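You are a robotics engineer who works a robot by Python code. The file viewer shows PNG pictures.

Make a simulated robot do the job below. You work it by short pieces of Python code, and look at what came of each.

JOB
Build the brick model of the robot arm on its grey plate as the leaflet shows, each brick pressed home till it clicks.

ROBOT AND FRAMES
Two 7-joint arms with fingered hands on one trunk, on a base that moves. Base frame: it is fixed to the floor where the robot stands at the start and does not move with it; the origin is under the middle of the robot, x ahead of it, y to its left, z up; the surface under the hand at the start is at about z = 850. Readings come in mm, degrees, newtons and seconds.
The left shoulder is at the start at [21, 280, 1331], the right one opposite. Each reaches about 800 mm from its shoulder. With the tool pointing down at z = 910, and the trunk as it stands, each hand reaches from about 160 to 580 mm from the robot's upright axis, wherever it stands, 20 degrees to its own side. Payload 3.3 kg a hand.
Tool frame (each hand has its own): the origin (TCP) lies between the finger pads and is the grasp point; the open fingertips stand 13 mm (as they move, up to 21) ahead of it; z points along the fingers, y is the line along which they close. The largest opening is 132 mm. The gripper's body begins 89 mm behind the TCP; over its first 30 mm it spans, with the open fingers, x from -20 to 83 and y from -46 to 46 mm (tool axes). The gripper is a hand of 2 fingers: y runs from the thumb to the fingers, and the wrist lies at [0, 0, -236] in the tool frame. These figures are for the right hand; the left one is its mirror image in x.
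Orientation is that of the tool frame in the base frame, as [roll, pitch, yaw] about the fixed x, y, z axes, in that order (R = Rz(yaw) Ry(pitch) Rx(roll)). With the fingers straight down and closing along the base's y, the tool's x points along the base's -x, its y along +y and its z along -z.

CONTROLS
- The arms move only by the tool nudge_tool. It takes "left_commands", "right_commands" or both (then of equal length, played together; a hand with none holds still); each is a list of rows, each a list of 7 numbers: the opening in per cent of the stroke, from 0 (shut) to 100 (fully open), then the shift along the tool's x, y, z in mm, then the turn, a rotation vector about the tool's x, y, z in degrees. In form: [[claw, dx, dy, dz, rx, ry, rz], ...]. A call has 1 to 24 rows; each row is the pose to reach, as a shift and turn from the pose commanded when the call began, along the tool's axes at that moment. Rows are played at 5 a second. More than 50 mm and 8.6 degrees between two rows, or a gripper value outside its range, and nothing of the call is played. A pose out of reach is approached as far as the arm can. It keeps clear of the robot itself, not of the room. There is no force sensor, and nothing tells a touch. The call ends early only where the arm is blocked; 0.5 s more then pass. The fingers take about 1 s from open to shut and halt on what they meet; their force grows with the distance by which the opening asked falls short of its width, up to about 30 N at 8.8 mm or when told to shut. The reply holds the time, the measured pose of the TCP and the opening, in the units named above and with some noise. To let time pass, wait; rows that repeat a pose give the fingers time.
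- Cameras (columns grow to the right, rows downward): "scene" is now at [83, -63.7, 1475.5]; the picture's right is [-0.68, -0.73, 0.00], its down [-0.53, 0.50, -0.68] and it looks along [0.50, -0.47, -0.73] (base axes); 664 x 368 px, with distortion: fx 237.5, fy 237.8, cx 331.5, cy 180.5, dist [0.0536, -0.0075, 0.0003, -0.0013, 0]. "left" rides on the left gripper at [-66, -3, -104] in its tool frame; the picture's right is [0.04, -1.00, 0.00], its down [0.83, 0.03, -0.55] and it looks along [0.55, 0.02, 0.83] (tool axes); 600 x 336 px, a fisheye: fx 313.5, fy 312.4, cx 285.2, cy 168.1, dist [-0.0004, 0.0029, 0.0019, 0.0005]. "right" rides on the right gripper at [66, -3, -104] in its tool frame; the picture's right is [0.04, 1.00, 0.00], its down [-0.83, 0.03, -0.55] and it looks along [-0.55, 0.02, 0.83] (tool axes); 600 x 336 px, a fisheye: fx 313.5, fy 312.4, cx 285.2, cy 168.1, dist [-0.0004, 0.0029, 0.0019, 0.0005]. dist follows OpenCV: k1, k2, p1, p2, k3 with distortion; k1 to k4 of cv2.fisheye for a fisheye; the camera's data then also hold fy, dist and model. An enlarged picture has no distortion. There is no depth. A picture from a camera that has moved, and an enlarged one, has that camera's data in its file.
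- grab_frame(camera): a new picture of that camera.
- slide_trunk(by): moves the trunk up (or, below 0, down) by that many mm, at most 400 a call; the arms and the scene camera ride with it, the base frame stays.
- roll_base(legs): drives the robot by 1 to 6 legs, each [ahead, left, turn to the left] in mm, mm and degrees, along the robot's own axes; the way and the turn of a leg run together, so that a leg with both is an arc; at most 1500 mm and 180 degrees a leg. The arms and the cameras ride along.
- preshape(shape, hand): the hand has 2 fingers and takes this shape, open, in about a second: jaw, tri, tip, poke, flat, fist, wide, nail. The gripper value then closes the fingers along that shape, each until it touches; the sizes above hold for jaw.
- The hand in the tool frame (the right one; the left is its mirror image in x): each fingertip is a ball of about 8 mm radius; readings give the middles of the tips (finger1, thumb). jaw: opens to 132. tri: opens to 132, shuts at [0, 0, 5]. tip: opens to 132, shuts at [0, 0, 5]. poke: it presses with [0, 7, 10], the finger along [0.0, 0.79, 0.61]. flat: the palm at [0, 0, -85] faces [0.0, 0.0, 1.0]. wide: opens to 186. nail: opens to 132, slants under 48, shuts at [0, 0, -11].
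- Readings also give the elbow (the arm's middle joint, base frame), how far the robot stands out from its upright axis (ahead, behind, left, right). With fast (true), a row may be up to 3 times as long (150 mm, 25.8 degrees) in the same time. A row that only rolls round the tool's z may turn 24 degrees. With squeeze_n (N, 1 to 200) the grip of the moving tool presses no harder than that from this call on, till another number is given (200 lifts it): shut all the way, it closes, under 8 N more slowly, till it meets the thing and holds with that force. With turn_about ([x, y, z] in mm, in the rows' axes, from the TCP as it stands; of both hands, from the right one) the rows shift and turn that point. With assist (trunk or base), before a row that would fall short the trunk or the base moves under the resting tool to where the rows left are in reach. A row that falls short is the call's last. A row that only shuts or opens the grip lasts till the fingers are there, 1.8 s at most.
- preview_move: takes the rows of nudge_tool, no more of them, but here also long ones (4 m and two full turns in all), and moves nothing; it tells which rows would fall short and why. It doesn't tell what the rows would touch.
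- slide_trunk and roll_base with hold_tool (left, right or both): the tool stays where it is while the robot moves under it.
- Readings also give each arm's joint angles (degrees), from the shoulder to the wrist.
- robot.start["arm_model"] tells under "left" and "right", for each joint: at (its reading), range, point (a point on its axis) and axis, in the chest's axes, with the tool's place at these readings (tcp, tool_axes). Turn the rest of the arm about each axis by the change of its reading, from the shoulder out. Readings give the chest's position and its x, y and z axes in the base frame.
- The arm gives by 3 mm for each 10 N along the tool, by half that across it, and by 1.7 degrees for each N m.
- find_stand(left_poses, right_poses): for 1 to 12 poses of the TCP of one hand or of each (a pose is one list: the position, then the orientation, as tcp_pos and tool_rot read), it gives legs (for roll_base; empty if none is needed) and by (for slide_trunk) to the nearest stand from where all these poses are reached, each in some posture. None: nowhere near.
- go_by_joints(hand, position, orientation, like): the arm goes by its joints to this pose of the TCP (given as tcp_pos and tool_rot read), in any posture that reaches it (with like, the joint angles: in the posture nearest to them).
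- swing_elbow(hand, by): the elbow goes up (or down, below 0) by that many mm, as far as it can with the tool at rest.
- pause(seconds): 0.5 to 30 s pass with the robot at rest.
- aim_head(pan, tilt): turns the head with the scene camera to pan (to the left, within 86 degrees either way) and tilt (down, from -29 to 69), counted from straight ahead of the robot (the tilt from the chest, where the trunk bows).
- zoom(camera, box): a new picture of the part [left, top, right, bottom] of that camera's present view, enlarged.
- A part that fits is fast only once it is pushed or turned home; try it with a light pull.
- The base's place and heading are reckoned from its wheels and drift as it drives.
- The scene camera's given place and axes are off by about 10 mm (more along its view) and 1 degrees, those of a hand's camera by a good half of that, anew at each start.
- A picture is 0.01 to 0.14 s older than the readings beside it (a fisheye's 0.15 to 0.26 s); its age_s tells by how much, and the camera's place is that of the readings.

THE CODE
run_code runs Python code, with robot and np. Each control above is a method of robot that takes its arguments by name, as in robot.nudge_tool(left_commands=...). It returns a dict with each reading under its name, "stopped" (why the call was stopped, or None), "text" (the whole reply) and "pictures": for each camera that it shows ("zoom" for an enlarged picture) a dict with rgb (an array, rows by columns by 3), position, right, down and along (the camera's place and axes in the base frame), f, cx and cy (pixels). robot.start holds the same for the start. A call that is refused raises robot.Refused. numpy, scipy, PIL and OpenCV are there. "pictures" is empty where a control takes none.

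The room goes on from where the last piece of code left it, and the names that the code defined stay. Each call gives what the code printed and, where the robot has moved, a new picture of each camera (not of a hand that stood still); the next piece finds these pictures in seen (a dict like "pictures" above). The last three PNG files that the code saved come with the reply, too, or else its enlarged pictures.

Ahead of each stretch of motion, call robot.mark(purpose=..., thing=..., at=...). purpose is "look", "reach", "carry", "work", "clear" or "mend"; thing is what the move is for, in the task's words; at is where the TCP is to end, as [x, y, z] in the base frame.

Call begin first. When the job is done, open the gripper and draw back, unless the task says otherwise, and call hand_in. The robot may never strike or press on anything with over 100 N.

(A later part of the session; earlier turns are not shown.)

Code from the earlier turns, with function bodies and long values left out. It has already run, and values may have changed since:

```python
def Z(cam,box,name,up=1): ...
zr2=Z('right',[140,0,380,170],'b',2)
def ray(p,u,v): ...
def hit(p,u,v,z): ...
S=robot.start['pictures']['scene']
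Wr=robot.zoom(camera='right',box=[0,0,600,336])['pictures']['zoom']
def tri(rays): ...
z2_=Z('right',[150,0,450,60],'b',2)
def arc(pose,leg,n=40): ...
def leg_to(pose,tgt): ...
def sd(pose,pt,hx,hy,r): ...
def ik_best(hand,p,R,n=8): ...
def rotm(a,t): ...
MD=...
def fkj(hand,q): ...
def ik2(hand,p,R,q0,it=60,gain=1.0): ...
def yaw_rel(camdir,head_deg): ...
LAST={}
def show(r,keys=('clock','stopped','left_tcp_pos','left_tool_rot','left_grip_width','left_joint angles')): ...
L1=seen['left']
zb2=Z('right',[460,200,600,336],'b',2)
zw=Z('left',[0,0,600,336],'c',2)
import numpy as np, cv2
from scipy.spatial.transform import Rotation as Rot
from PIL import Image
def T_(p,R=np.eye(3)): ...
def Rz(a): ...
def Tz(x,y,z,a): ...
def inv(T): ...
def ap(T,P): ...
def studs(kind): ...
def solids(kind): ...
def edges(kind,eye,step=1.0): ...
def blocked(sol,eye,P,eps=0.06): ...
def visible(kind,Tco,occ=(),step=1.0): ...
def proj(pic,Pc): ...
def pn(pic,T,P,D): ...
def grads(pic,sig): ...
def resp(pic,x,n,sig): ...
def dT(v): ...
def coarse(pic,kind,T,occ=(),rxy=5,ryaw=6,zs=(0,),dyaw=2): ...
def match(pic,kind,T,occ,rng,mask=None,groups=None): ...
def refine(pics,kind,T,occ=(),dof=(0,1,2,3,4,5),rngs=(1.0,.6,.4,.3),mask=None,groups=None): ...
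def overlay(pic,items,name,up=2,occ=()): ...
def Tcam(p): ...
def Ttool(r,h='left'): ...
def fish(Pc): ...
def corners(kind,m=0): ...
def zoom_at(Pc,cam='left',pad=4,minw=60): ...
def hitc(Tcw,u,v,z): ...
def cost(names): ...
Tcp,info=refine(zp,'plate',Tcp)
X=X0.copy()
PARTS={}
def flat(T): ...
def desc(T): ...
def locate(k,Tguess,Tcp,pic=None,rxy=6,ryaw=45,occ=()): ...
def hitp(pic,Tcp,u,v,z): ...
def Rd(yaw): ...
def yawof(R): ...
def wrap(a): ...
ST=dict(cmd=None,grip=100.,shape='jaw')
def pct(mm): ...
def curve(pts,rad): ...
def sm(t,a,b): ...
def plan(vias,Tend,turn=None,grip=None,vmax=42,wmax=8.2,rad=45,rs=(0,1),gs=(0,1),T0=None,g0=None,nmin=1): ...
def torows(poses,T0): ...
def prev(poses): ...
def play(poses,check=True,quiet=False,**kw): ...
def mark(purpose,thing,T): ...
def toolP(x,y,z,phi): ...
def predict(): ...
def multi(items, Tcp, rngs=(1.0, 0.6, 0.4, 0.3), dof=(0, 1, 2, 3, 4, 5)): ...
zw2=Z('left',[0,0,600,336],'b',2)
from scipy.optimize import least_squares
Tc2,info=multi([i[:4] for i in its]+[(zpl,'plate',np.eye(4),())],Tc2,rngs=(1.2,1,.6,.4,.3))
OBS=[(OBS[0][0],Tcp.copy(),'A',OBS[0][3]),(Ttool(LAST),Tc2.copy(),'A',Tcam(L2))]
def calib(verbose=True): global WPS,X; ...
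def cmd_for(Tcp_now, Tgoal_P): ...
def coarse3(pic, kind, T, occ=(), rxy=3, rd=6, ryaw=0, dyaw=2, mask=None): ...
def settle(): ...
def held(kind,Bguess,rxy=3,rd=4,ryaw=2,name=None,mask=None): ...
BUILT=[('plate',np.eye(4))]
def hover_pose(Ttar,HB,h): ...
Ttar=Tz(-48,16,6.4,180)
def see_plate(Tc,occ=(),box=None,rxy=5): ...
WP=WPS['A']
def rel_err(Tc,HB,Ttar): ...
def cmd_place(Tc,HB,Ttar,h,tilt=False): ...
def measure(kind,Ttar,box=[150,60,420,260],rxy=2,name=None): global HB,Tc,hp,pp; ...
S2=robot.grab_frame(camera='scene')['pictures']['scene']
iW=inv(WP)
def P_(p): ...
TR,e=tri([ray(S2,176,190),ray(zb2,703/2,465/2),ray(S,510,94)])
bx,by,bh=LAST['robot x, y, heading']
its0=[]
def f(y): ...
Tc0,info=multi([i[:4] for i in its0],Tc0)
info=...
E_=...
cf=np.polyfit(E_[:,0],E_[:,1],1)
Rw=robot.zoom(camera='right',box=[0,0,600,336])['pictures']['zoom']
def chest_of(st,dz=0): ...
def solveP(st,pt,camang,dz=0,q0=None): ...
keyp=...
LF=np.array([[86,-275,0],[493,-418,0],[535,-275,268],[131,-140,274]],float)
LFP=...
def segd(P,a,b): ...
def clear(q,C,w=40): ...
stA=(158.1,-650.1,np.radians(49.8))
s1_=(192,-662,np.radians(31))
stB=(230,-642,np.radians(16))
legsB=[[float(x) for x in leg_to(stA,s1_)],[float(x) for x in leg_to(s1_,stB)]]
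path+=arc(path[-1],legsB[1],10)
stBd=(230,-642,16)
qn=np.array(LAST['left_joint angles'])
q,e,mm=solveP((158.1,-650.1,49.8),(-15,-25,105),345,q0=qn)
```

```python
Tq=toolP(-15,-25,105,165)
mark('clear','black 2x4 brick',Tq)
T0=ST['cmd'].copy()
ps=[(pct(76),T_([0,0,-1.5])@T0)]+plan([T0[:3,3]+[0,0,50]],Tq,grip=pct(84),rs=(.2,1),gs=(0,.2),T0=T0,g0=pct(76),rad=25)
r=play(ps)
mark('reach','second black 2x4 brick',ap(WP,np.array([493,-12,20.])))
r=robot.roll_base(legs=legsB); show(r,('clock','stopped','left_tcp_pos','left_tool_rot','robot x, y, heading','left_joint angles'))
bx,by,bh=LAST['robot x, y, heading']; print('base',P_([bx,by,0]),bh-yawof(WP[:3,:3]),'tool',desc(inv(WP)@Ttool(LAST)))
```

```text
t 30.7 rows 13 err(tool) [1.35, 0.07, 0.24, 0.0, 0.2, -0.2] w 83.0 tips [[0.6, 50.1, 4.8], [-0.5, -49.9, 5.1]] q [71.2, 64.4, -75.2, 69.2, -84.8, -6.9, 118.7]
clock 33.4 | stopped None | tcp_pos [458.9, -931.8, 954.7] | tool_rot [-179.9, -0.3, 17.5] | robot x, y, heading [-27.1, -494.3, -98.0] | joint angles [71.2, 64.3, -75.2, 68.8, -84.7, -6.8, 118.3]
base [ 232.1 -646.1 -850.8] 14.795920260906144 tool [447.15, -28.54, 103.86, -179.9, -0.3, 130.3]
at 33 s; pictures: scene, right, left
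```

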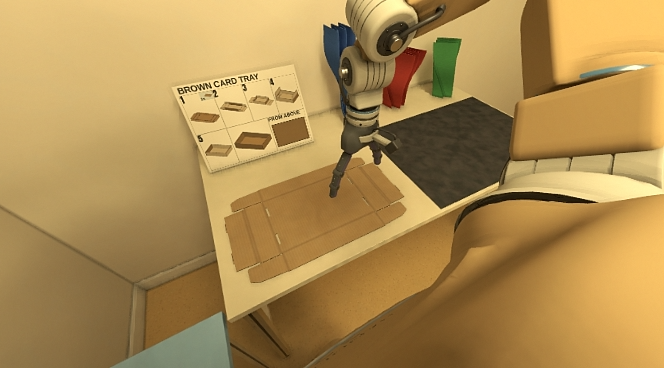

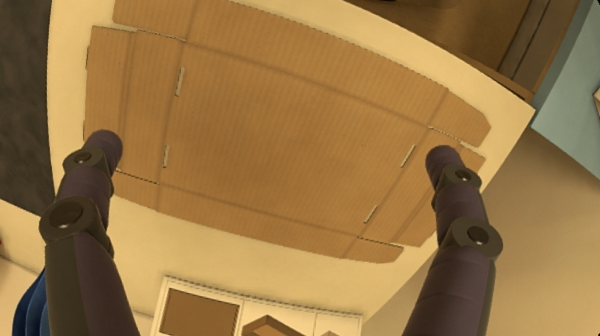

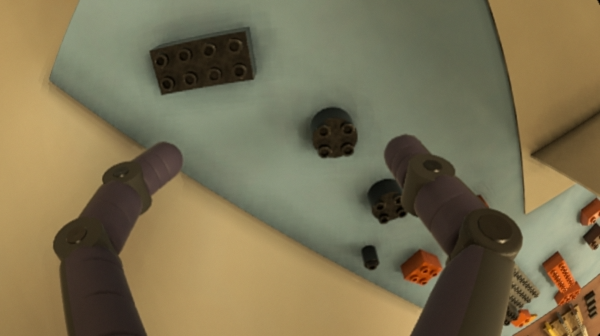

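```python
ST['cmd']=T_(LAST['left_tcp_pos'],Rd(LAST['left_tool_rot'][2])); settle()
def find(n,rxy=7,ryaw=4,name=None,Tc_=None):
    k,To=PARTS[n]; Tc_=predict() if Tc_ is None else Tc_; T=Tc_@To; pic=zoom_at(ap(T,corners(k,rxy+2)))
    T=coarse(pic,k,T,rxy=rxy,ryaw=ryaw,dyaw=2); T=coarse3(pic,k,T,rxy=1.5,rd=4.5); T,info=refine(pic,k,T,dof=(0,1,2,5))
    Tp=inv(Tc_)@T; print(n,desc(Tp),'moved',np.round(Tp[:3,3]-To[:3,3],1),info)
    if name: overlay(pic,[(k,T)],name)
    return T,pic
F={n:find(n,name='a' if n=='k24b' else None) for n in ('k24b','r2','r1','one','oB')}
Bt=X@F['k24b'][0]; print(desc(Bt))
def grasp_pose(Bt,dphi,h):
    Bw=ST['cmd']@Bt; return T_(Bw[:3,3]+[0,0,h],Rd(yawof(Bw[:3,:3])+dphi))
Tg=grasp_pose(Bt,90,20); print(desc(inv(WP)@Tg))
ps=plan([Tg[:3,3]+[0,0,50]],Tg,vmax=26,rad=30,rs=(0,.6)); print(prev(ps))
```

```text
k24b [499.13, -11.0, 0.53, 0.0, 0.0, 45.24] moved [6.1 0.9 0.5] {'med': 0.22, 'n': 1013, 'frac': 0.99}
r2 [397.67, -22.23, 0.25, 0.0, 0.0, -45.78] moved [5.2 2.2 0.3] {'med': 0.42, 'n': 488, 'frac': 0.98}
r1 [317.48, -4.41, 0.14, 0.0, 0.0, -27.55] moved [4.8 3.3 0.1] {'med': 0.41, 'n': 431, 'frac': 0.87}
one [271.41, 56.65, -1.51, 0.0, 0.0, 18.7] moved [ 3.4  5.6 -1.5] {'med': 0.3, 'n': 210, 'frac': 0.99}
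oB [207.38, 35.06, 0.19, 0.0, 0.0, 8.32] moved [4.6 5.1 0.2] {'med': 0.29, 'n': 578, 'frac': 0.99}
[-21.24, 52.29, 104.53, 179.69, 0.07, 85.05]
[500.76, -10.92, 19.33, 180.0, 0.0, 135.24]
every row is in reach
left fingertips at the last pose, as now bent (base frame): [[473.0, -1033.0, 865.0], [435.0, -941.0, 865.0]]
at 34 s; pictures: scene, a.png
```

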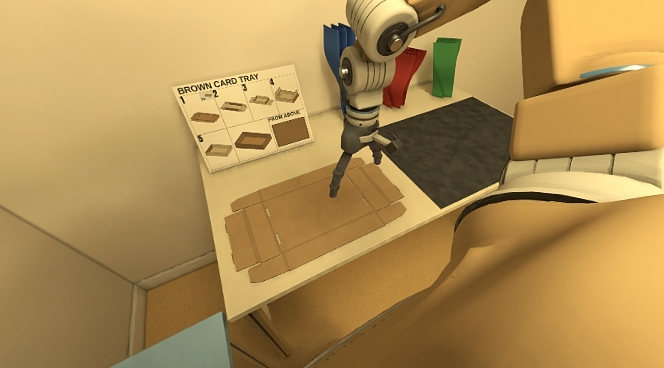

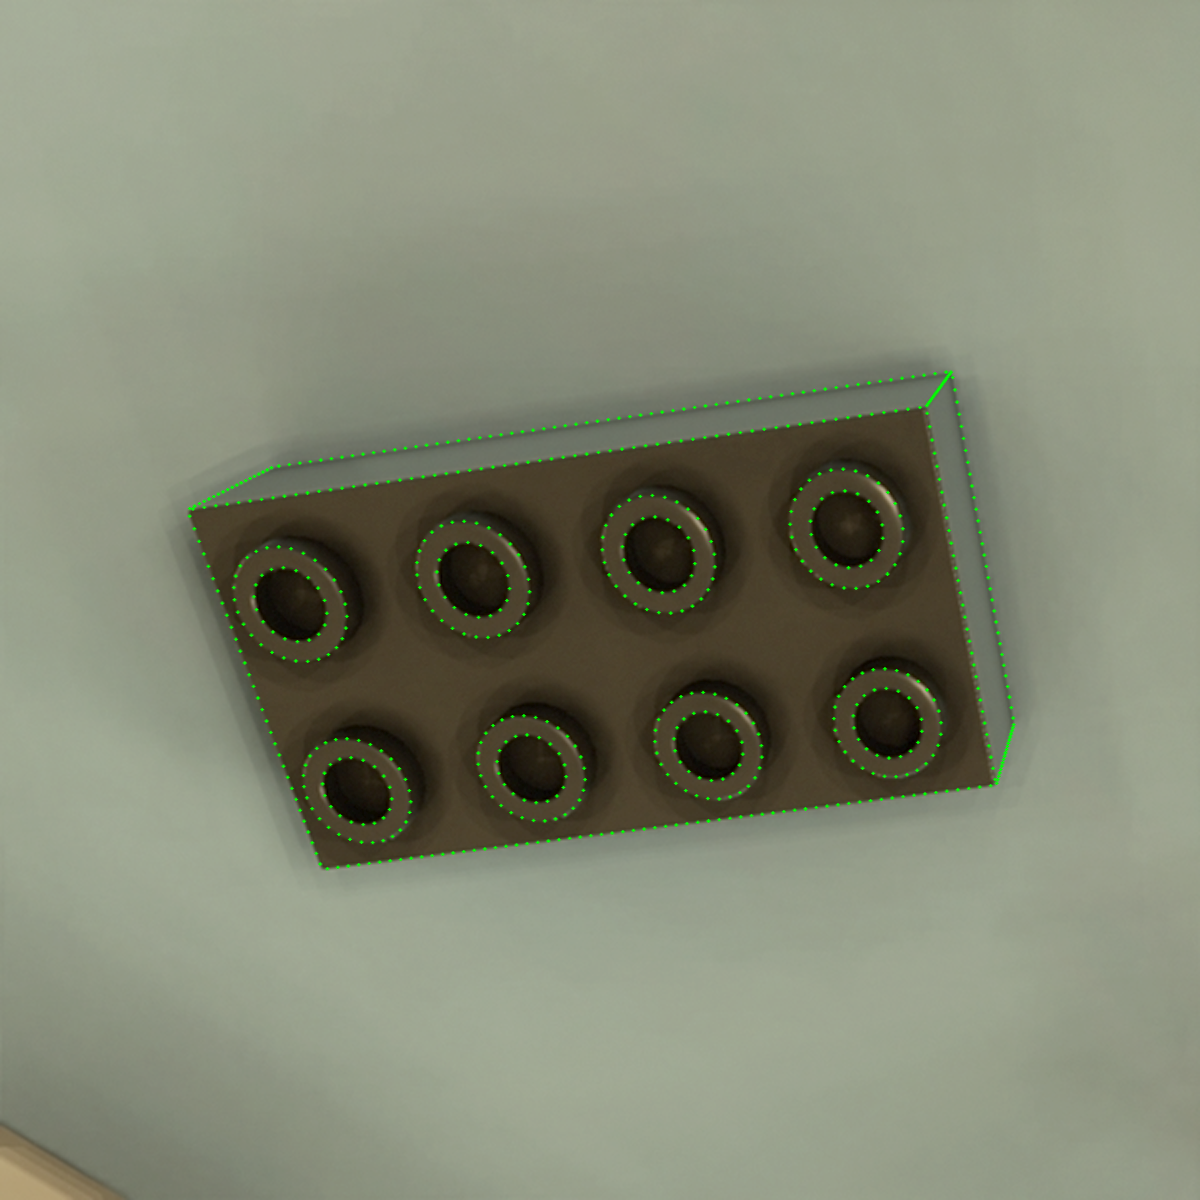

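```python
Tc_=predict(); A_=np.array([PARTS[n][1][:2,3] for n in F if n!='one']); B_=np.array([(inv(Tc_)@F[n][0])[:2,3] for n in F if n!='one'])
s=least_squares(lambda y:(A_@Rz(y[2])[:2,:2].T+y[:2]-B_).ravel(),[0,0,0]); print(s.x,s.fun.round(1))
WP=WP@Tz(s.x[0],s.x[1],0,s.x[2]); Tc_=predict()
for n in F:
    T=flat(inv(Tc_)@F[n][0]); T[2,3]=0; PARTS[n]=(PARTS[n][0],T)
def chestP():
    return inv(WP)@T_(LAST['chest position'],Rot.from_matrix(np.array(LAST['chest axes']).T).as_matrix())
def clr():
    q=np.array(LAST['left_joint angles']); C=chestP(); print(clear(q,C,LAST['left_grip_width']),'elbow',ap(inv(WP),np.array(LAST['left_elbow'])).round())
clr()
mark('reach','second black 2x4 brick',Tg)
Th=T_([0,0,28])@Tg
r=play(plan([Th[:3,3]+[0,0,20]],Th,vmax=30,rad=20)); settle(); clr()
T,pic=find('k24b',rxy=3,ryaw=2); Bt=X@T; print(desc(Bt))
```

```text
[ 5.26706005  7.60334712 -0.77619837] [-1.   0.1 -0.3  0.1  0.3  0.1  1.  -0.3]
leaflet upper 112, wall fore 72 elbow [253. -95. 435.]
t 36.1 rows 5 err(tool) [0.85, -0.9, 0.17, 0.2, 0.3, 0.35] w 83.2 tips [[0.6, 50.1, 4.8], [-0.5, -49.9, 5.1]] q [74.9, 43.2, -96.8, 30.8, -71.3, 8.6, 109.6]
leaflet upper 93, wall wrist 64 elbow [ 345. -141.  412.]
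k24b [493.73, -10.43, -0.25, -0.0, 0.0, 45.86] moved [-0.3  1.5 -0.3] {'med': 0.37, 'n': 938, 'frac': 0.99}
[1.14, 1.05, 47.41, 179.7, 0.2, 89.81]
at 37 s; pictures: scene, left, 146_zoom.png
```

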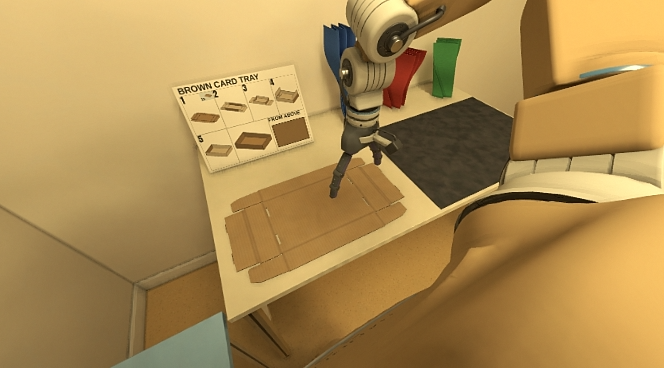

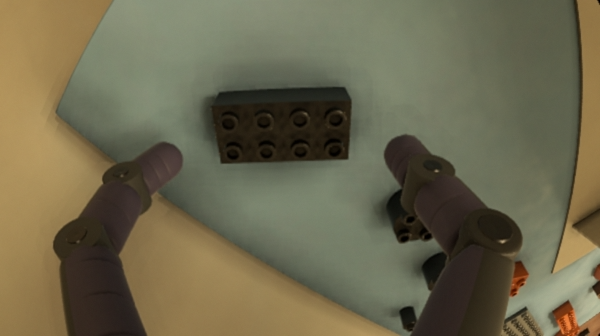

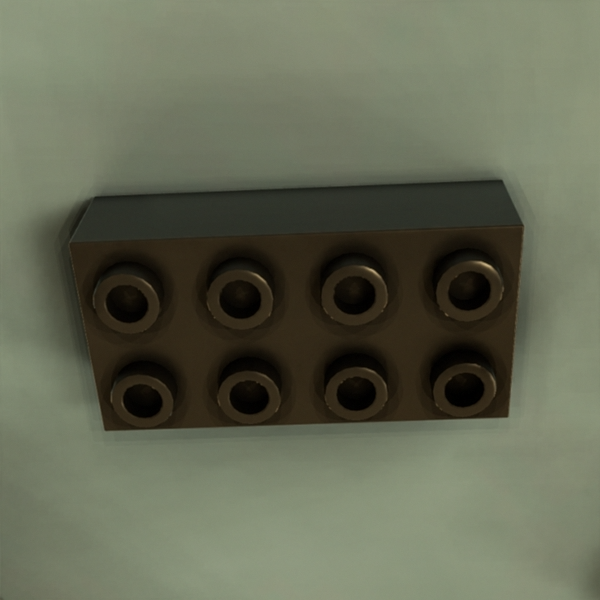

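```python
def grasp_pose(Bt,dphi,h,off=(0,0.9)):
    Bw=ST['cmd']@Bt; R=Rd(yawof(Bw[:3,:3])+dphi); return T_(Bw[:3,3]-R@np.array([off[0],off[1],h]),R)
def Bnom(dphi,h,off=(0,0.9)): return T_([off[0],off[1],h],Rd(dphi).T)
Tg=grasp_pose(Bt,90,20)
ps=plan([],Tg,vmax=16,grip=pct(78))+[(0,Tg)]
r=play(ps); settle(); clr()
HB,hp=held('b24',Bnom(90,19)); PARTS.pop('k24b')
Ttar=Tz(-48,-16,6.4,0); Th=hover_pose(Ttar,HB,10); print(desc(inv(WP)@Th))
p0_=ST['cmd'][:3,3]
ps=plan([p0_+[0,0,60],ap(WP,np.array([200,-5,80.])),ap(WP,np.array([-48,-24,76.]))],Th,rs=(.1,.85),rad=35); print(len(ps),prev(ps))
```

```text
t 38.5 rows 3 err(tool) [0.6, -1.11, 1.26, 0.2, 0.2, -0.06] w 57.5 tips [[0.6, 36.7, 4.8], [-0.4, -37.3, 3.4]] q [71.8, 35.9, -107.5, 18.5, -65.4, 20.9, 109.9]
leaflet upper 69, wall wrist 63 elbow [ 365. -167.  390.]
held in tool [0.31, 1.32, 18.09, 179.74, -0.03, 90.36] {'med': 0.3, 'n': 925, 'frac': 0.99}
[-49.31, -16.32, 34.49, 180.0, 0.0, 90.36]
17 every row is in reach
left fingertips at the last pose, as now bent (base frame): [[654.0, -520.0, 882.0], [683.0, -453.0, 883.0]]
at 39 s; pictures: scene, left, 151_zoom.png
```

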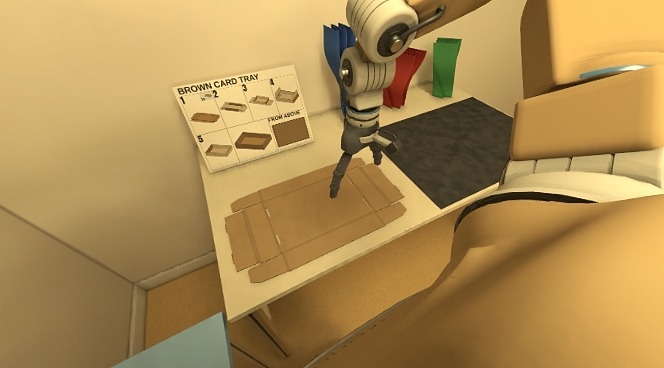

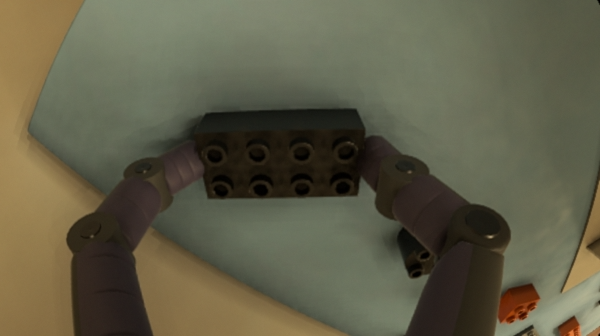

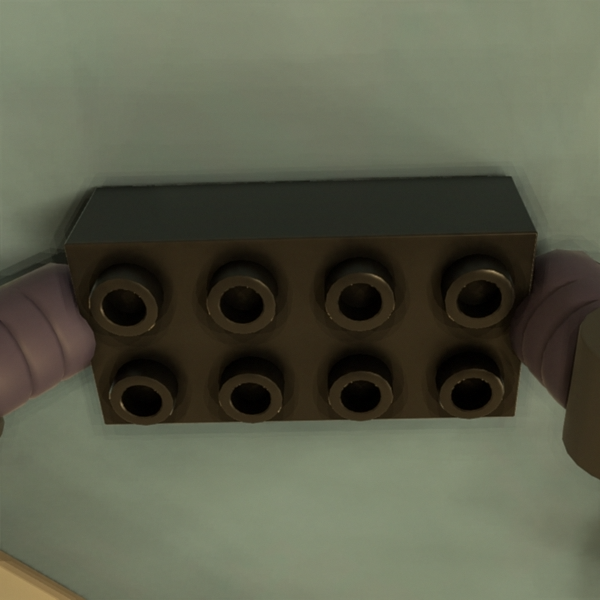

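```python
Th=hover_pose(T_([0,-6,0])@Ttar,HB,10)
mark('carry','second black 2x4 brick',hover_pose(Ttar,HB,0))
ps=plan([p0_+[0,0,60],ap(WP,np.array([200,-5,80.])),ap(WP,np.array([-49,-26,78.]))],Th,rs=(.1,.8),rad=35)
r=play(ps); settle(); clr()
def cam_items(Tc,occ,zooms):
    return
HB,hp=held('b24',HB)
occ=[('b24',inv(X)@HB)]+[(k,predict()@T) for k,T in BUILT[1:]]
Tc,pp=see_plate(predict(),occ=occ,box=[120,30,450,260],rxy=6)
print('plate world',desc(Ttool(LAST)@X@Tc),desc(WP)); print('brick rel target',desc(rel_err(Tc,HB,Ttar)))
overlay(pp,[(k,Tc@T) for k,T in BUILT]+[('b24',inv(X)@HB)],'a');
```

```text
t 42.9 rows 17 err(tool) [-1.39, -4.54, -1.57, 0.1, -0.1, -0.31] w 56.6 tips [[-0.2, 36.2, 4.9], [0.2, -36.2, 5.1]] q [76.3, 123.2, -137.4, 77.2, -32.6, 18.4, 35.4]
leaflet fore 157, wall wrist 73 elbow [ -30. -171.  495.]
held in tool [0.89, 1.31, 18.43, -179.67, -0.11, 90.34] {'med': 0.31, 'n': 893, 'frac': 0.96}
plate {'med': 0.24, 'n': 920, 'frac': 0.78} f 477.9
plate world [659.29, -537.32, 850.71, 0.12, 0.01, -113.17] [663.42, -538.44, 850.84, 0.0, 0.0, -113.57]
brick rel target [-4.43, -0.21, 11.38, 0.41, 0.3, -0.57]
at 43 s; pictures: scene, left, a.png
```

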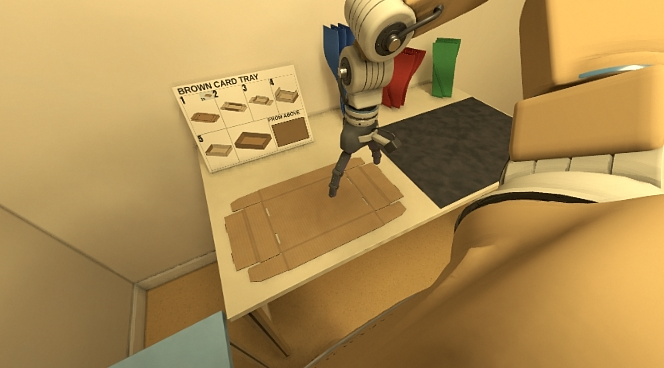

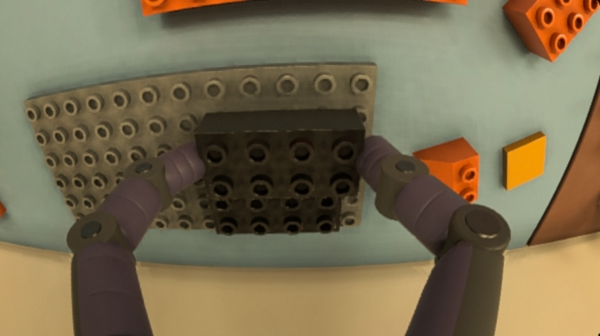

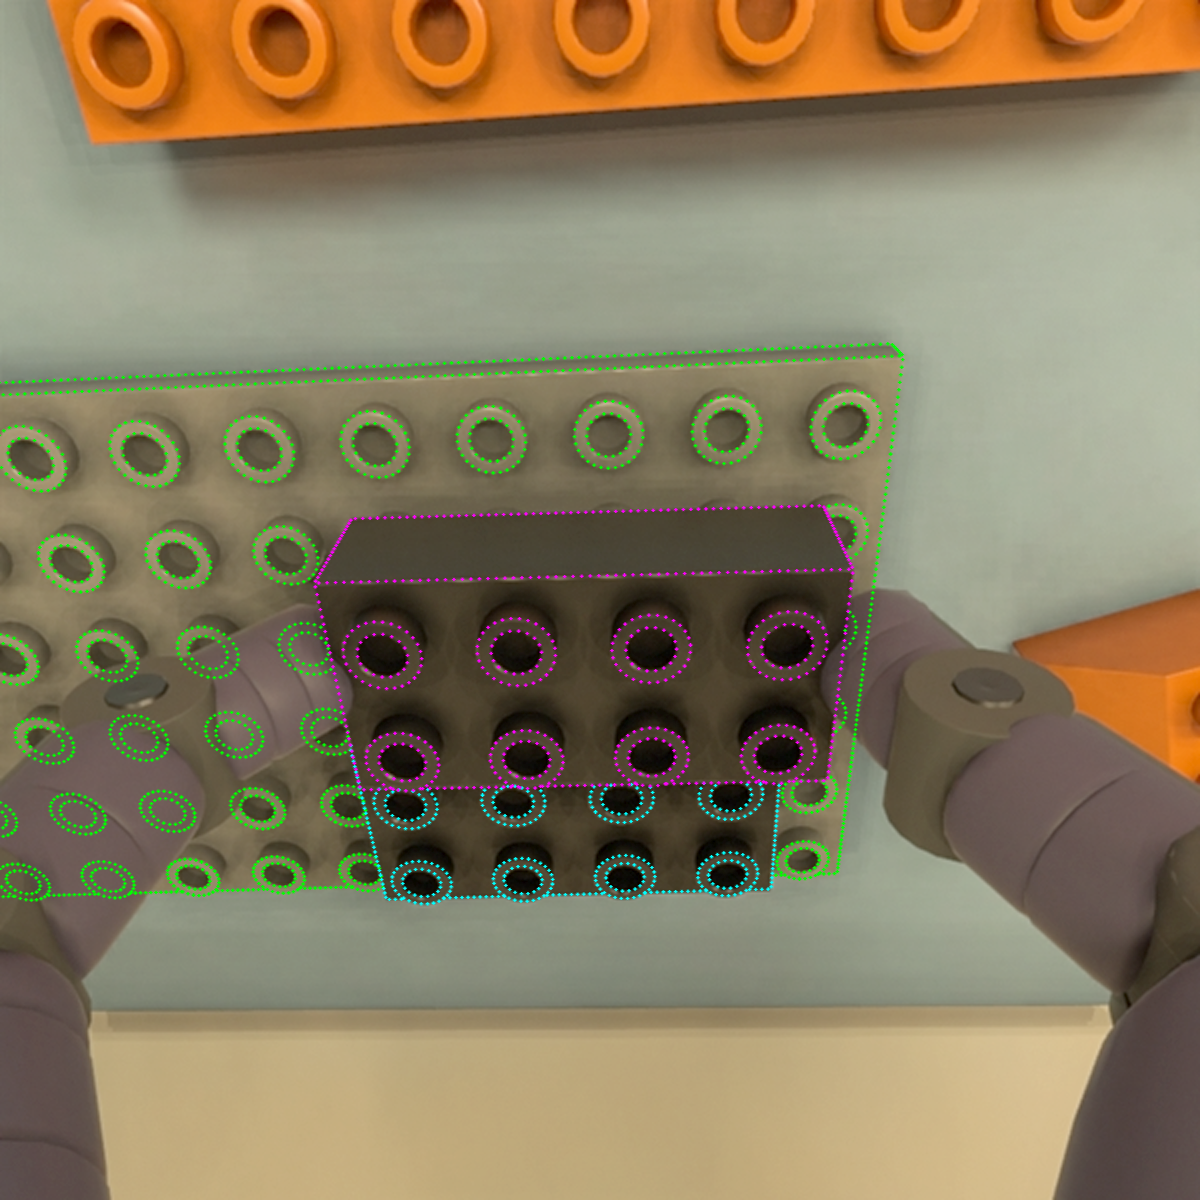

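```python
print(desc(inv(ST['cmd'])@Ttool(LAST)))
OBS.append((Ttool(LAST),Tc.copy(),'B',Tcam(pp))); calib(); WP=WPS['B']
def measure(kind,Ttar,box=[120,30,450,260],rxy=3,name=None,extra=()):
    global HB,Tc,pp,hp
    HB,hp=held(kind,HB,rxy=1.5,rd=4.5,ryaw=0)
    Tp_=predict(); occ=[(kind,inv(X)@HB)]+[(k,Tp_@T) for k,T in BUILT[1:]]
    Tc,pp=see_plate(Tp_,occ=occ,box=box,rxy=rxy)
    E=rel_err(Tc,HB,Ttar); print('plate world',desc(Ttool(LAST)@X@Tc)); print('>>> brick rel target',desc(E),' cmd-read',desc(inv(ST['cmd'])@Ttool(LAST)))
    if name: overlay(pp,[(k,Tc@T) for k,T in BUILT]+[(kind,inv(X)@HB)],name)
    return E
T1=cmd_place(Tc,HB,Ttar,9); T2=cmd_place(Tc,HB,Ttar,5.3)
r=play([(0,T1),(0,T2)]); settle(); E=measure('b24',Ttar)
```

```text
[0.53, -3.62, -1.57, 0.2, 0.2, 0.19]
X [-65.74, -4.06, -101.94, -33.62, -0.54, -87.69] {'A': [658.45, -530.64, 850.82, 0.0, 0.0, -112.8], 'B': [658.76, -537.31, 850.82, 0.0, 0.0, -113.17]} rms 0.49
t 44.9 rows 2 err(tool) [0.57, -1.73, -1.95, 0.2, 0.1, 0.06] w 56.6 tips [[-0.2, 36.2, 4.9], [0.2, -36.2, 5.1]] q [77.7, 122.8, -138.4, 77.5, -32.3, 17.1, 36.3]
held in tool [0.85, 1.21, 18.39, -179.71, -0.31, 90.24] {'med': 0.29, 'n': 910, 'frac': 0.98}
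plate {'med': 0.25, 'n': 941, 'frac': 0.76} f 477.9
plate world [659.52, -536.7, 850.88, 0.07, 0.01, -113.23]
>>> brick rel target [2.27, -0.17, 5.64, 0.32, 0.49, 0.29]  cmd-read [0.49, -1.91, -2.05, 0.2, 0.1, 0.06]
at 45 s; pictures: scene, left, 163_zoom.png, 164_zoom.png
```

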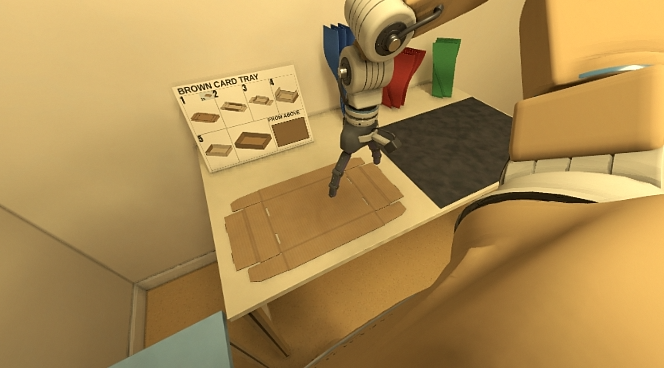

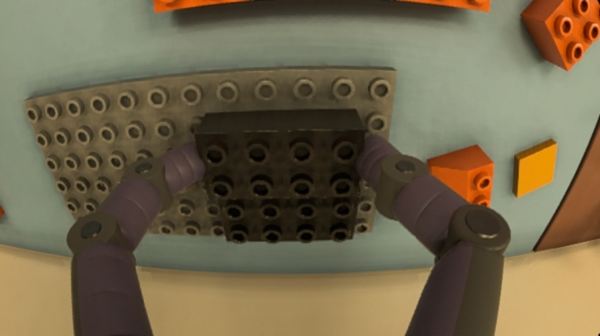

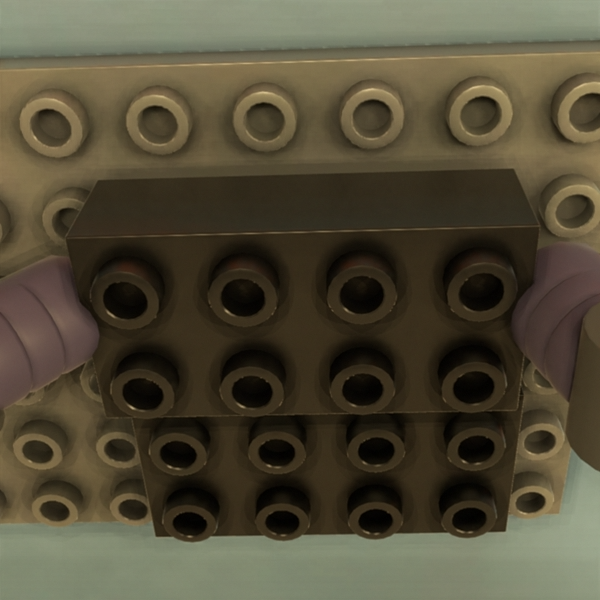

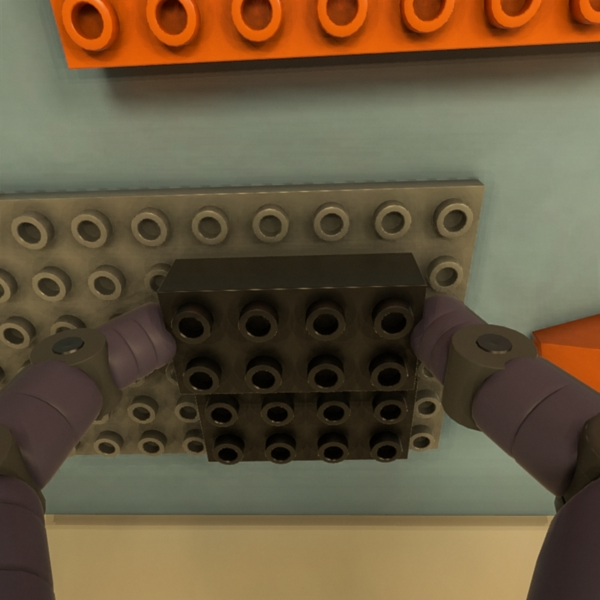

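```python
T1=cmd_place(Tc,HB,Ttar,5.2); T2=cmd_place(Tc,HB,Ttar,3.0)
r=play([(0,T1),(0,T2)]); settle(); E=measure('b24',Ttar)
```

```text
t 46.2 rows 2 err(tool) [-0.29, -1.78, -1.59, 0.2, 0.1, 0.37] w 56.3 tips [[-0.6, 36.8, 4.7], [0.2, -36.2, 5.1]] q [78.4, 122.5, -139.5, 76.6, -31.9, 17.6, 35.6]
held in tool [0.84, 1.31, 18.3, -179.75, -0.07, 90.25] {'med': 0.28, 'n': 919, 'frac': 0.98}
plate {'med': 0.25, 'n': 922, 'frac': 0.77} f 477.9
plate world [658.01, -536.45, 850.2, 0.12, -0.12, -113.4]
>>> brick rel target [0.02, 0.46, 3.54, 0.23, 0.29, -0.05]  cmd-read [-0.38, -1.74, -1.69, 0.1, 0.1, 0.27]
at 47 s; pictures: scene, 169_zoom.png, 170_zoom.png
```

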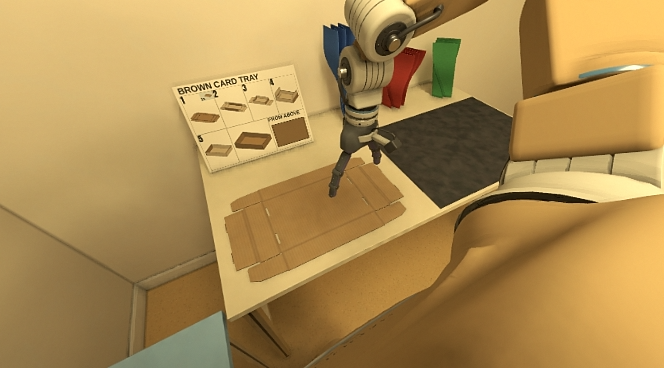

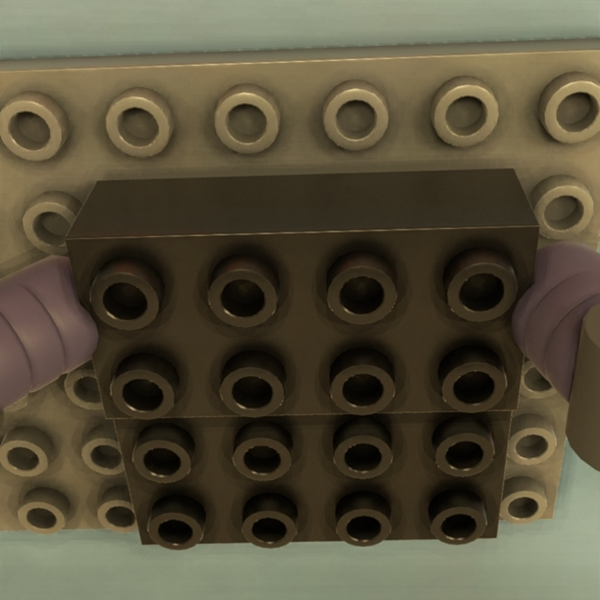

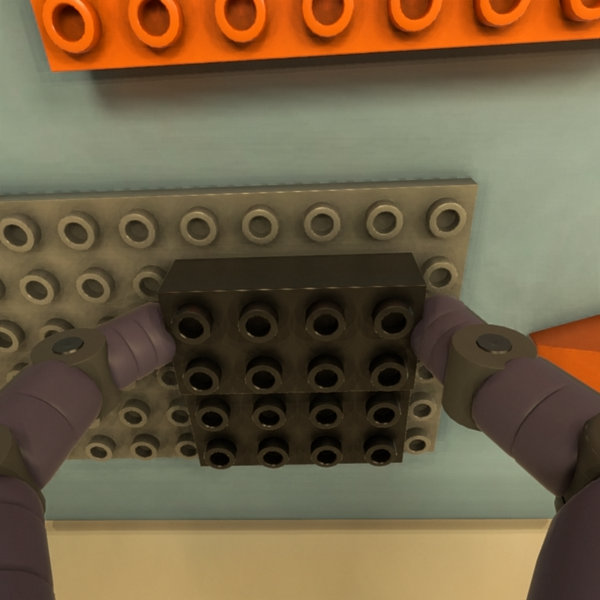

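```python
def press(d,n=3):
    T0=ST['cmd'].copy(); r=play([(ST['grip'],T_([0,0,-d*(i+1)/n])@T0) for i in range(n)],check=False); settle()
mark('work','second black 2x4 brick',hover_pose(Ttar,HB,0))
press(10.5); E=measure('b24',Ttar)
if E[2,3]<0.6:
    press(-9.5,2); E=measure('b24',Ttar,name='a')
```

```text
t 47.7 rows 3 err(tool) [0.8, -1.26, -9.09, 0.4, 0.2, 0.07] w 56.3 tips [[-0.2, 37.3, 4.5], [0.2, -36.2, 5.1]] q [80.0, 122.0, -141.3, 75.6, -31.4, 17.5, 35.6]
held in tool [1.22, 1.51, 17.17, -178.17, -0.13, 90.25] {'med': 0.28, 'n': 918, 'frac': 0.98}
plate {'med': 0.24, 'n': 894, 'frac': 0.76} f 477.9
plate world [659.39, -537.61, 850.91, -0.03, 0.03, -113.26]
>>> brick rel target [0.01, 0.43, 0.69, 2.05, 0.51, 0.01]  cmd-read [0.8, -1.26, -9.09, 0.4, 0.2, 0.07]
at 48 s; pictures: scene, left, 174_zoom.png, 175_zoom.png
```

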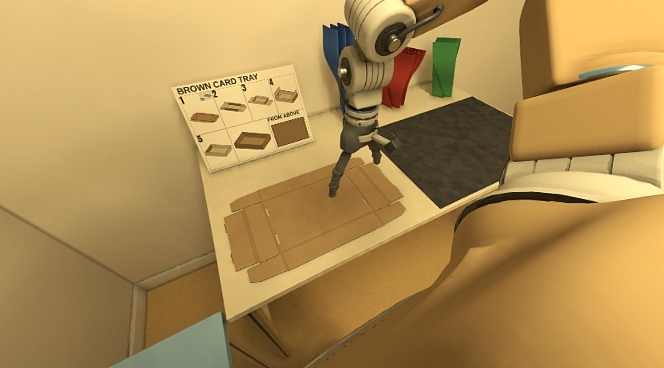

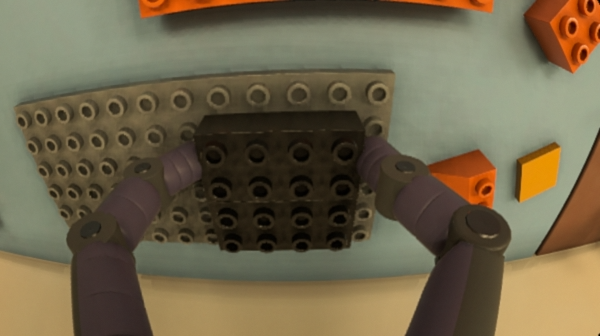

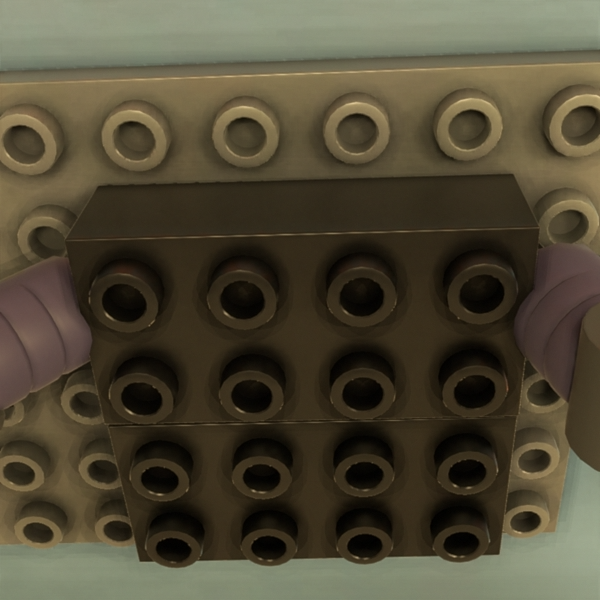

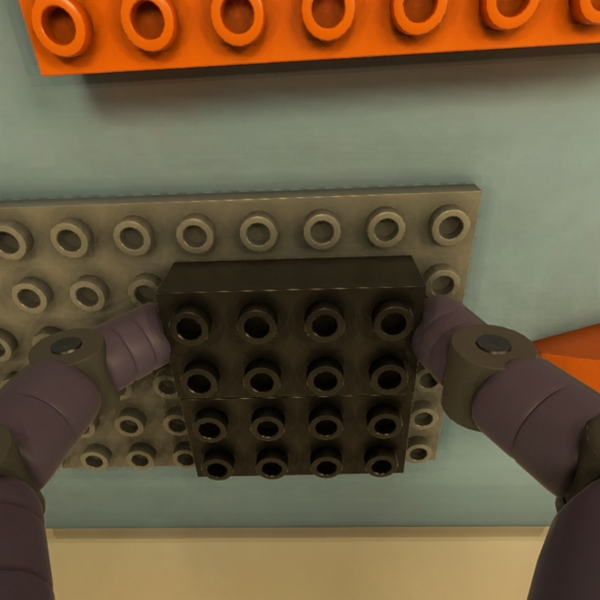

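```python
def shiftP(dx,dy,dz): return T_(WP[:3,:3]@np.array([dx,dy,dz]))@ST['cmd']
r=play([(0,shiftP(0,1.0,-1)),(0,shiftP(0,1.0,-2.5))],check=False); settle(); E=measure('b24',Ttar)
```

```text
t 48.8 rows 2 err(tool) [0.42, -1.09, -9.99, 0.3, 0.2, 0.07] w 56.3 tips [[0.2, 35.8, 4.0], [0.2, -36.2, 5.1]] q [80.6, 121.7, -141.9, 74.9, -31.2, 17.9, 35.5]
held in tool [0.72, 1.44, 16.83, -179.96, 0.17, 90.25] {'med': 0.27, 'n': 918, 'frac': 0.99}
plate {'med': 0.24, 'n': 889, 'frac': 0.77} f 477.9
plate world [659.45, -537.8, 850.34, -0.04, 0.04, -113.28]
>>> brick rel target [0.0, 0.4, -0.11, 0.28, 0.09, 0.03]  cmd-read [0.42, -1.09, -9.89, 0.3, 0.2, 0.07]
at 49 s; pictures: scene, 179_zoom.png, 180_zoom.png
```

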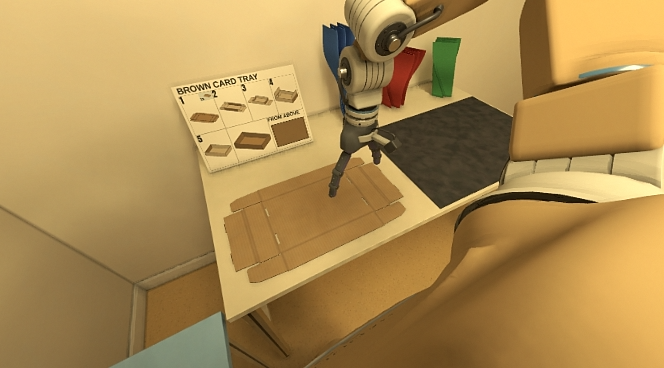

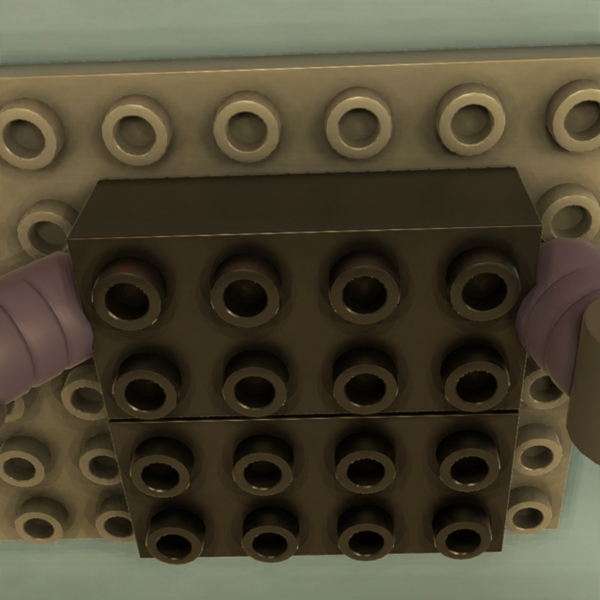

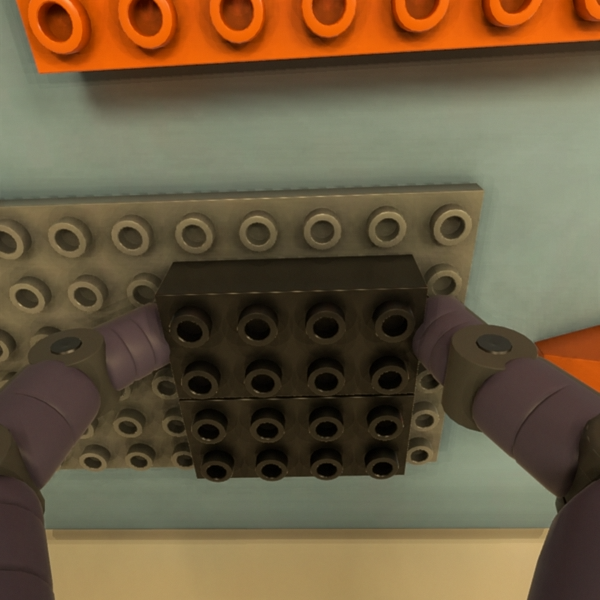

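```python
press(-12,2); E=measure('b24',Ttar)
def hover_over(n,dphi,h,dx=0):
    k,To=PARTS[n]; R=Rd(yawof(To[:3,:3])+dphi); return WP@T_(ap(To,np.array([dx,0,h]))-R@np.array([0,.9,0]),R)
for n,dp in (('s1',180),('s2',0),('s3',180),('s4',0)):
    Th=hover_over(n,dp,19); T0=ST['cmd']; up=WP[2,3]+80
    ps=plan([np.r_[T0[:2,3],up],np.r_[Th[:2,3],up]],Th,rs=(.15,.85)); print(n,len(ps),prev(ps).split('\n')[0])
```

```text
t 50.0 rows 2 err(tool) [0.29, 0.15, -0.89, 0.1, 0.1, 0.27] w 56.6 tips [[0.1, 37.8, 4.9], [0.2, -36.2, 5.1]] q [78.7, 122.2, -139.9, 76.5, -31.8, 17.5, 35.8]
held in tool [0.76, 1.45, 18.26, 179.95, -0.33, 90.28] {'med': 0.27, 'n': 921, 'frac': 0.99}
plate {'med': 0.22, 'n': 910, 'frac': 0.77} f 477.9
plate world [658.37, -538.96, 851.58, -0.24, 0.46, -113.49]
>>> brick rel target [0.01, 0.38, -0.09, 0.28, 0.07, 0.02]  cmd-read [0.06, 0.36, -0.99, 0.2, 0.1, 0.27]
s1 16 left hand would fall short: row 12, 13, 14, 15, 16 (row 12: joint 2, 3 at its end (1 is at the shoulder); short by 21.0 mm and 5.0 degrees; another posture of the arm reaches the last pose; with assist the robot looks for a place from which the rows are in reach)
s2 23 left hand would fall short: row 19, 20, 21, 22, 23 (row 19: joint 2, 3 at its end (1 is at the shoulder); short by 7.0 mm and 3.0 degrees; another posture of the arm reaches the last pose; with assist the robot looks for a place from which the rows are in reach)
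s3 19 every row is in reach
s4 13 left hand would fall short: row 11, 12, 13 (row 11: joint 3 at its end (1 is at the shoulder); short by 16.0 mm and 8.0 degrees; another posture of the arm reaches the last pose; with assist the robot looks for a place from which the rows are in reach)
at 51 s; pictures: scene, left, 184_zoom.png, 185_zoom.png
```

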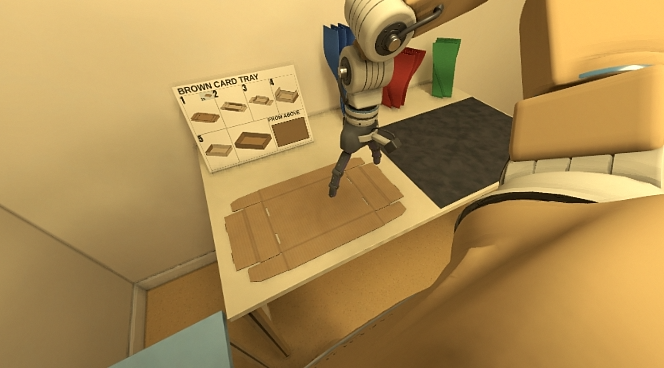

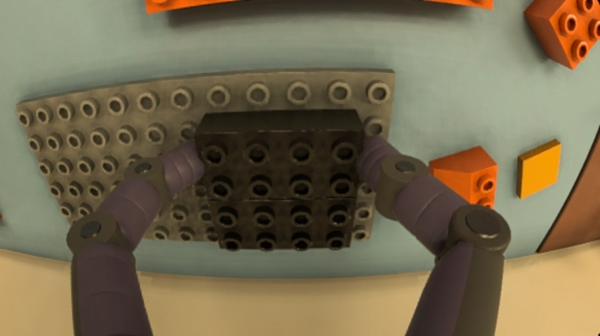

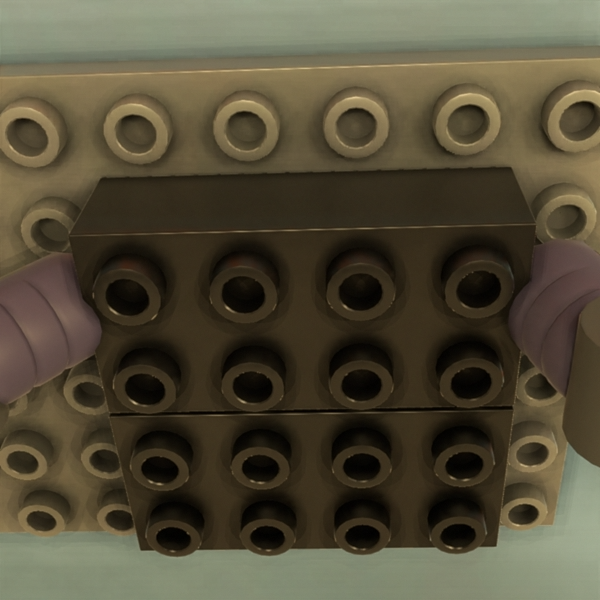

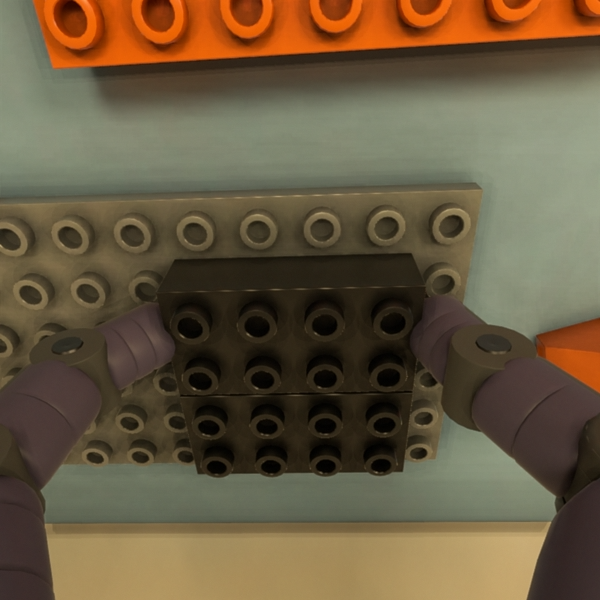

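```python
def track(q,posesC,W=np.ones(7),sub=4,lim=True):
    rg=MD['left'][5]; q=np.array(q,float); out=[]; p0,R0,_,_=fkj('left',q)
    for T in posesC:
        for s in np.arange(1,sub+1)/sub:
            p=p0+(T[:3,3]-p0)*s; R=Rot.from_rotvec(Rot.from_matrix(T[:3,:3]@R0.T).as_rotvec()*s).as_matrix()@R0
            for it in range(4):
                pp,RR,pts,J=fkj('left',q); Em=R@RR.T; e=np.r_[p-pp,100*np.array([Em[2,1]-Em[1,2],Em[0,2]-Em[2,0],Em[1,0]-Em[0,1]])]
                w=W.copy()
                for k in range(3):
                    Jw=J*w; dq=w*(Jw.T@np.linalg.solve(Jw@Jw.T+.01*np.eye(6),e))
                    bad=((q+dq>rg[:,1])|(q+dq<rg[:,0]))&(w>0)
                    if not bad.any(): break
                    w[bad]=0
                q=np.clip(q+dq*min(1,8/max(np.abs(dq).max(),1e-9)),rg[:,0],rg[:,1])
        p0,R0=T[:3,3],T[:3,:3]; out.append((q.copy(),np.linalg.norm(e)))
    return out
def pathP(pts,phi0,phi1,st,dz=0):
    ps=plan(pts[1:-1],T_(pts[-1],Rd(phi1)),turn=phi1-phi0,T0=T_(pts[0],Rd(phi0)),rs=(.1,.85),rad=35); Ci=inv(chest_of(st,dz)); return [Ci@T for g,T in ps]
sA=(158.1,-650.1,49.8); sB=(228,-653,15)
tests=[([11.4,103,-93.1,123.7,-8.7,-20.6,-62.7],[(-197,-298,19),(-197,-298,77),(-49,16,75),(-49,16,39)],-15,90,sA,[64,49.5,-64.4,22.6,-76.5,-11,8.1]),
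 ([-2.1,112,-19.1,110.2,-62.4,13.3,-34.7],[(-107,-108,189),(-205,-215,115),(-205,-215,65)],-5,-9,sA,[15.4,110.2,-77.6,116.6,-26.5,-4.3,-52.1]),
 ([66.1,47.8,-78.4,21.8,-72.7,0.1,12],[(-49,16,25),(-49,16,75),(-15,-25,105)],90,165,sA,[71.2,64.4,-75.2,69.2,-84.8,-6.9,118.7]),
 ([71.8,35.9,-107.5,18.5,-65.4,20.9,109.9],[(494,-11,19),(494,-11,79),(200,-5,80),(-53,-22,78),(-53,-17,36)],135,90,sB,[76.3,123.2,-137.4,77.2,-32.6,18.4,35.4])]
for q0,pts,a,b,st,qe in tests:
    o=track(q0,pathP(pts,a,b,st)); print(o[-1][0].round(),qe)
```

```text
[ 63.  49. -64.  24. -76. -11.  10.] [64, 49.5, -64.4, 22.6, -76.5, -11, 8.1]
[ 14. 110. -76. 117. -27.  -5. -51.] [15.4, 110.2, -77.6, 116.6, -26.5, -4.3, -52.1]
[ 71.  63. -76.  68. -84.  -7. 119.] [71.2, 64.4, -75.2, 69.2, -84.8, -6.9, 118.7]
[  69.  118. -143.   77.  -19.   22.   44.] [76.3, 123.2, -137.4, 77.2, -32.6, 18.4, 35.4]
at 51 s; pictures: none, as the robot has not moved
```

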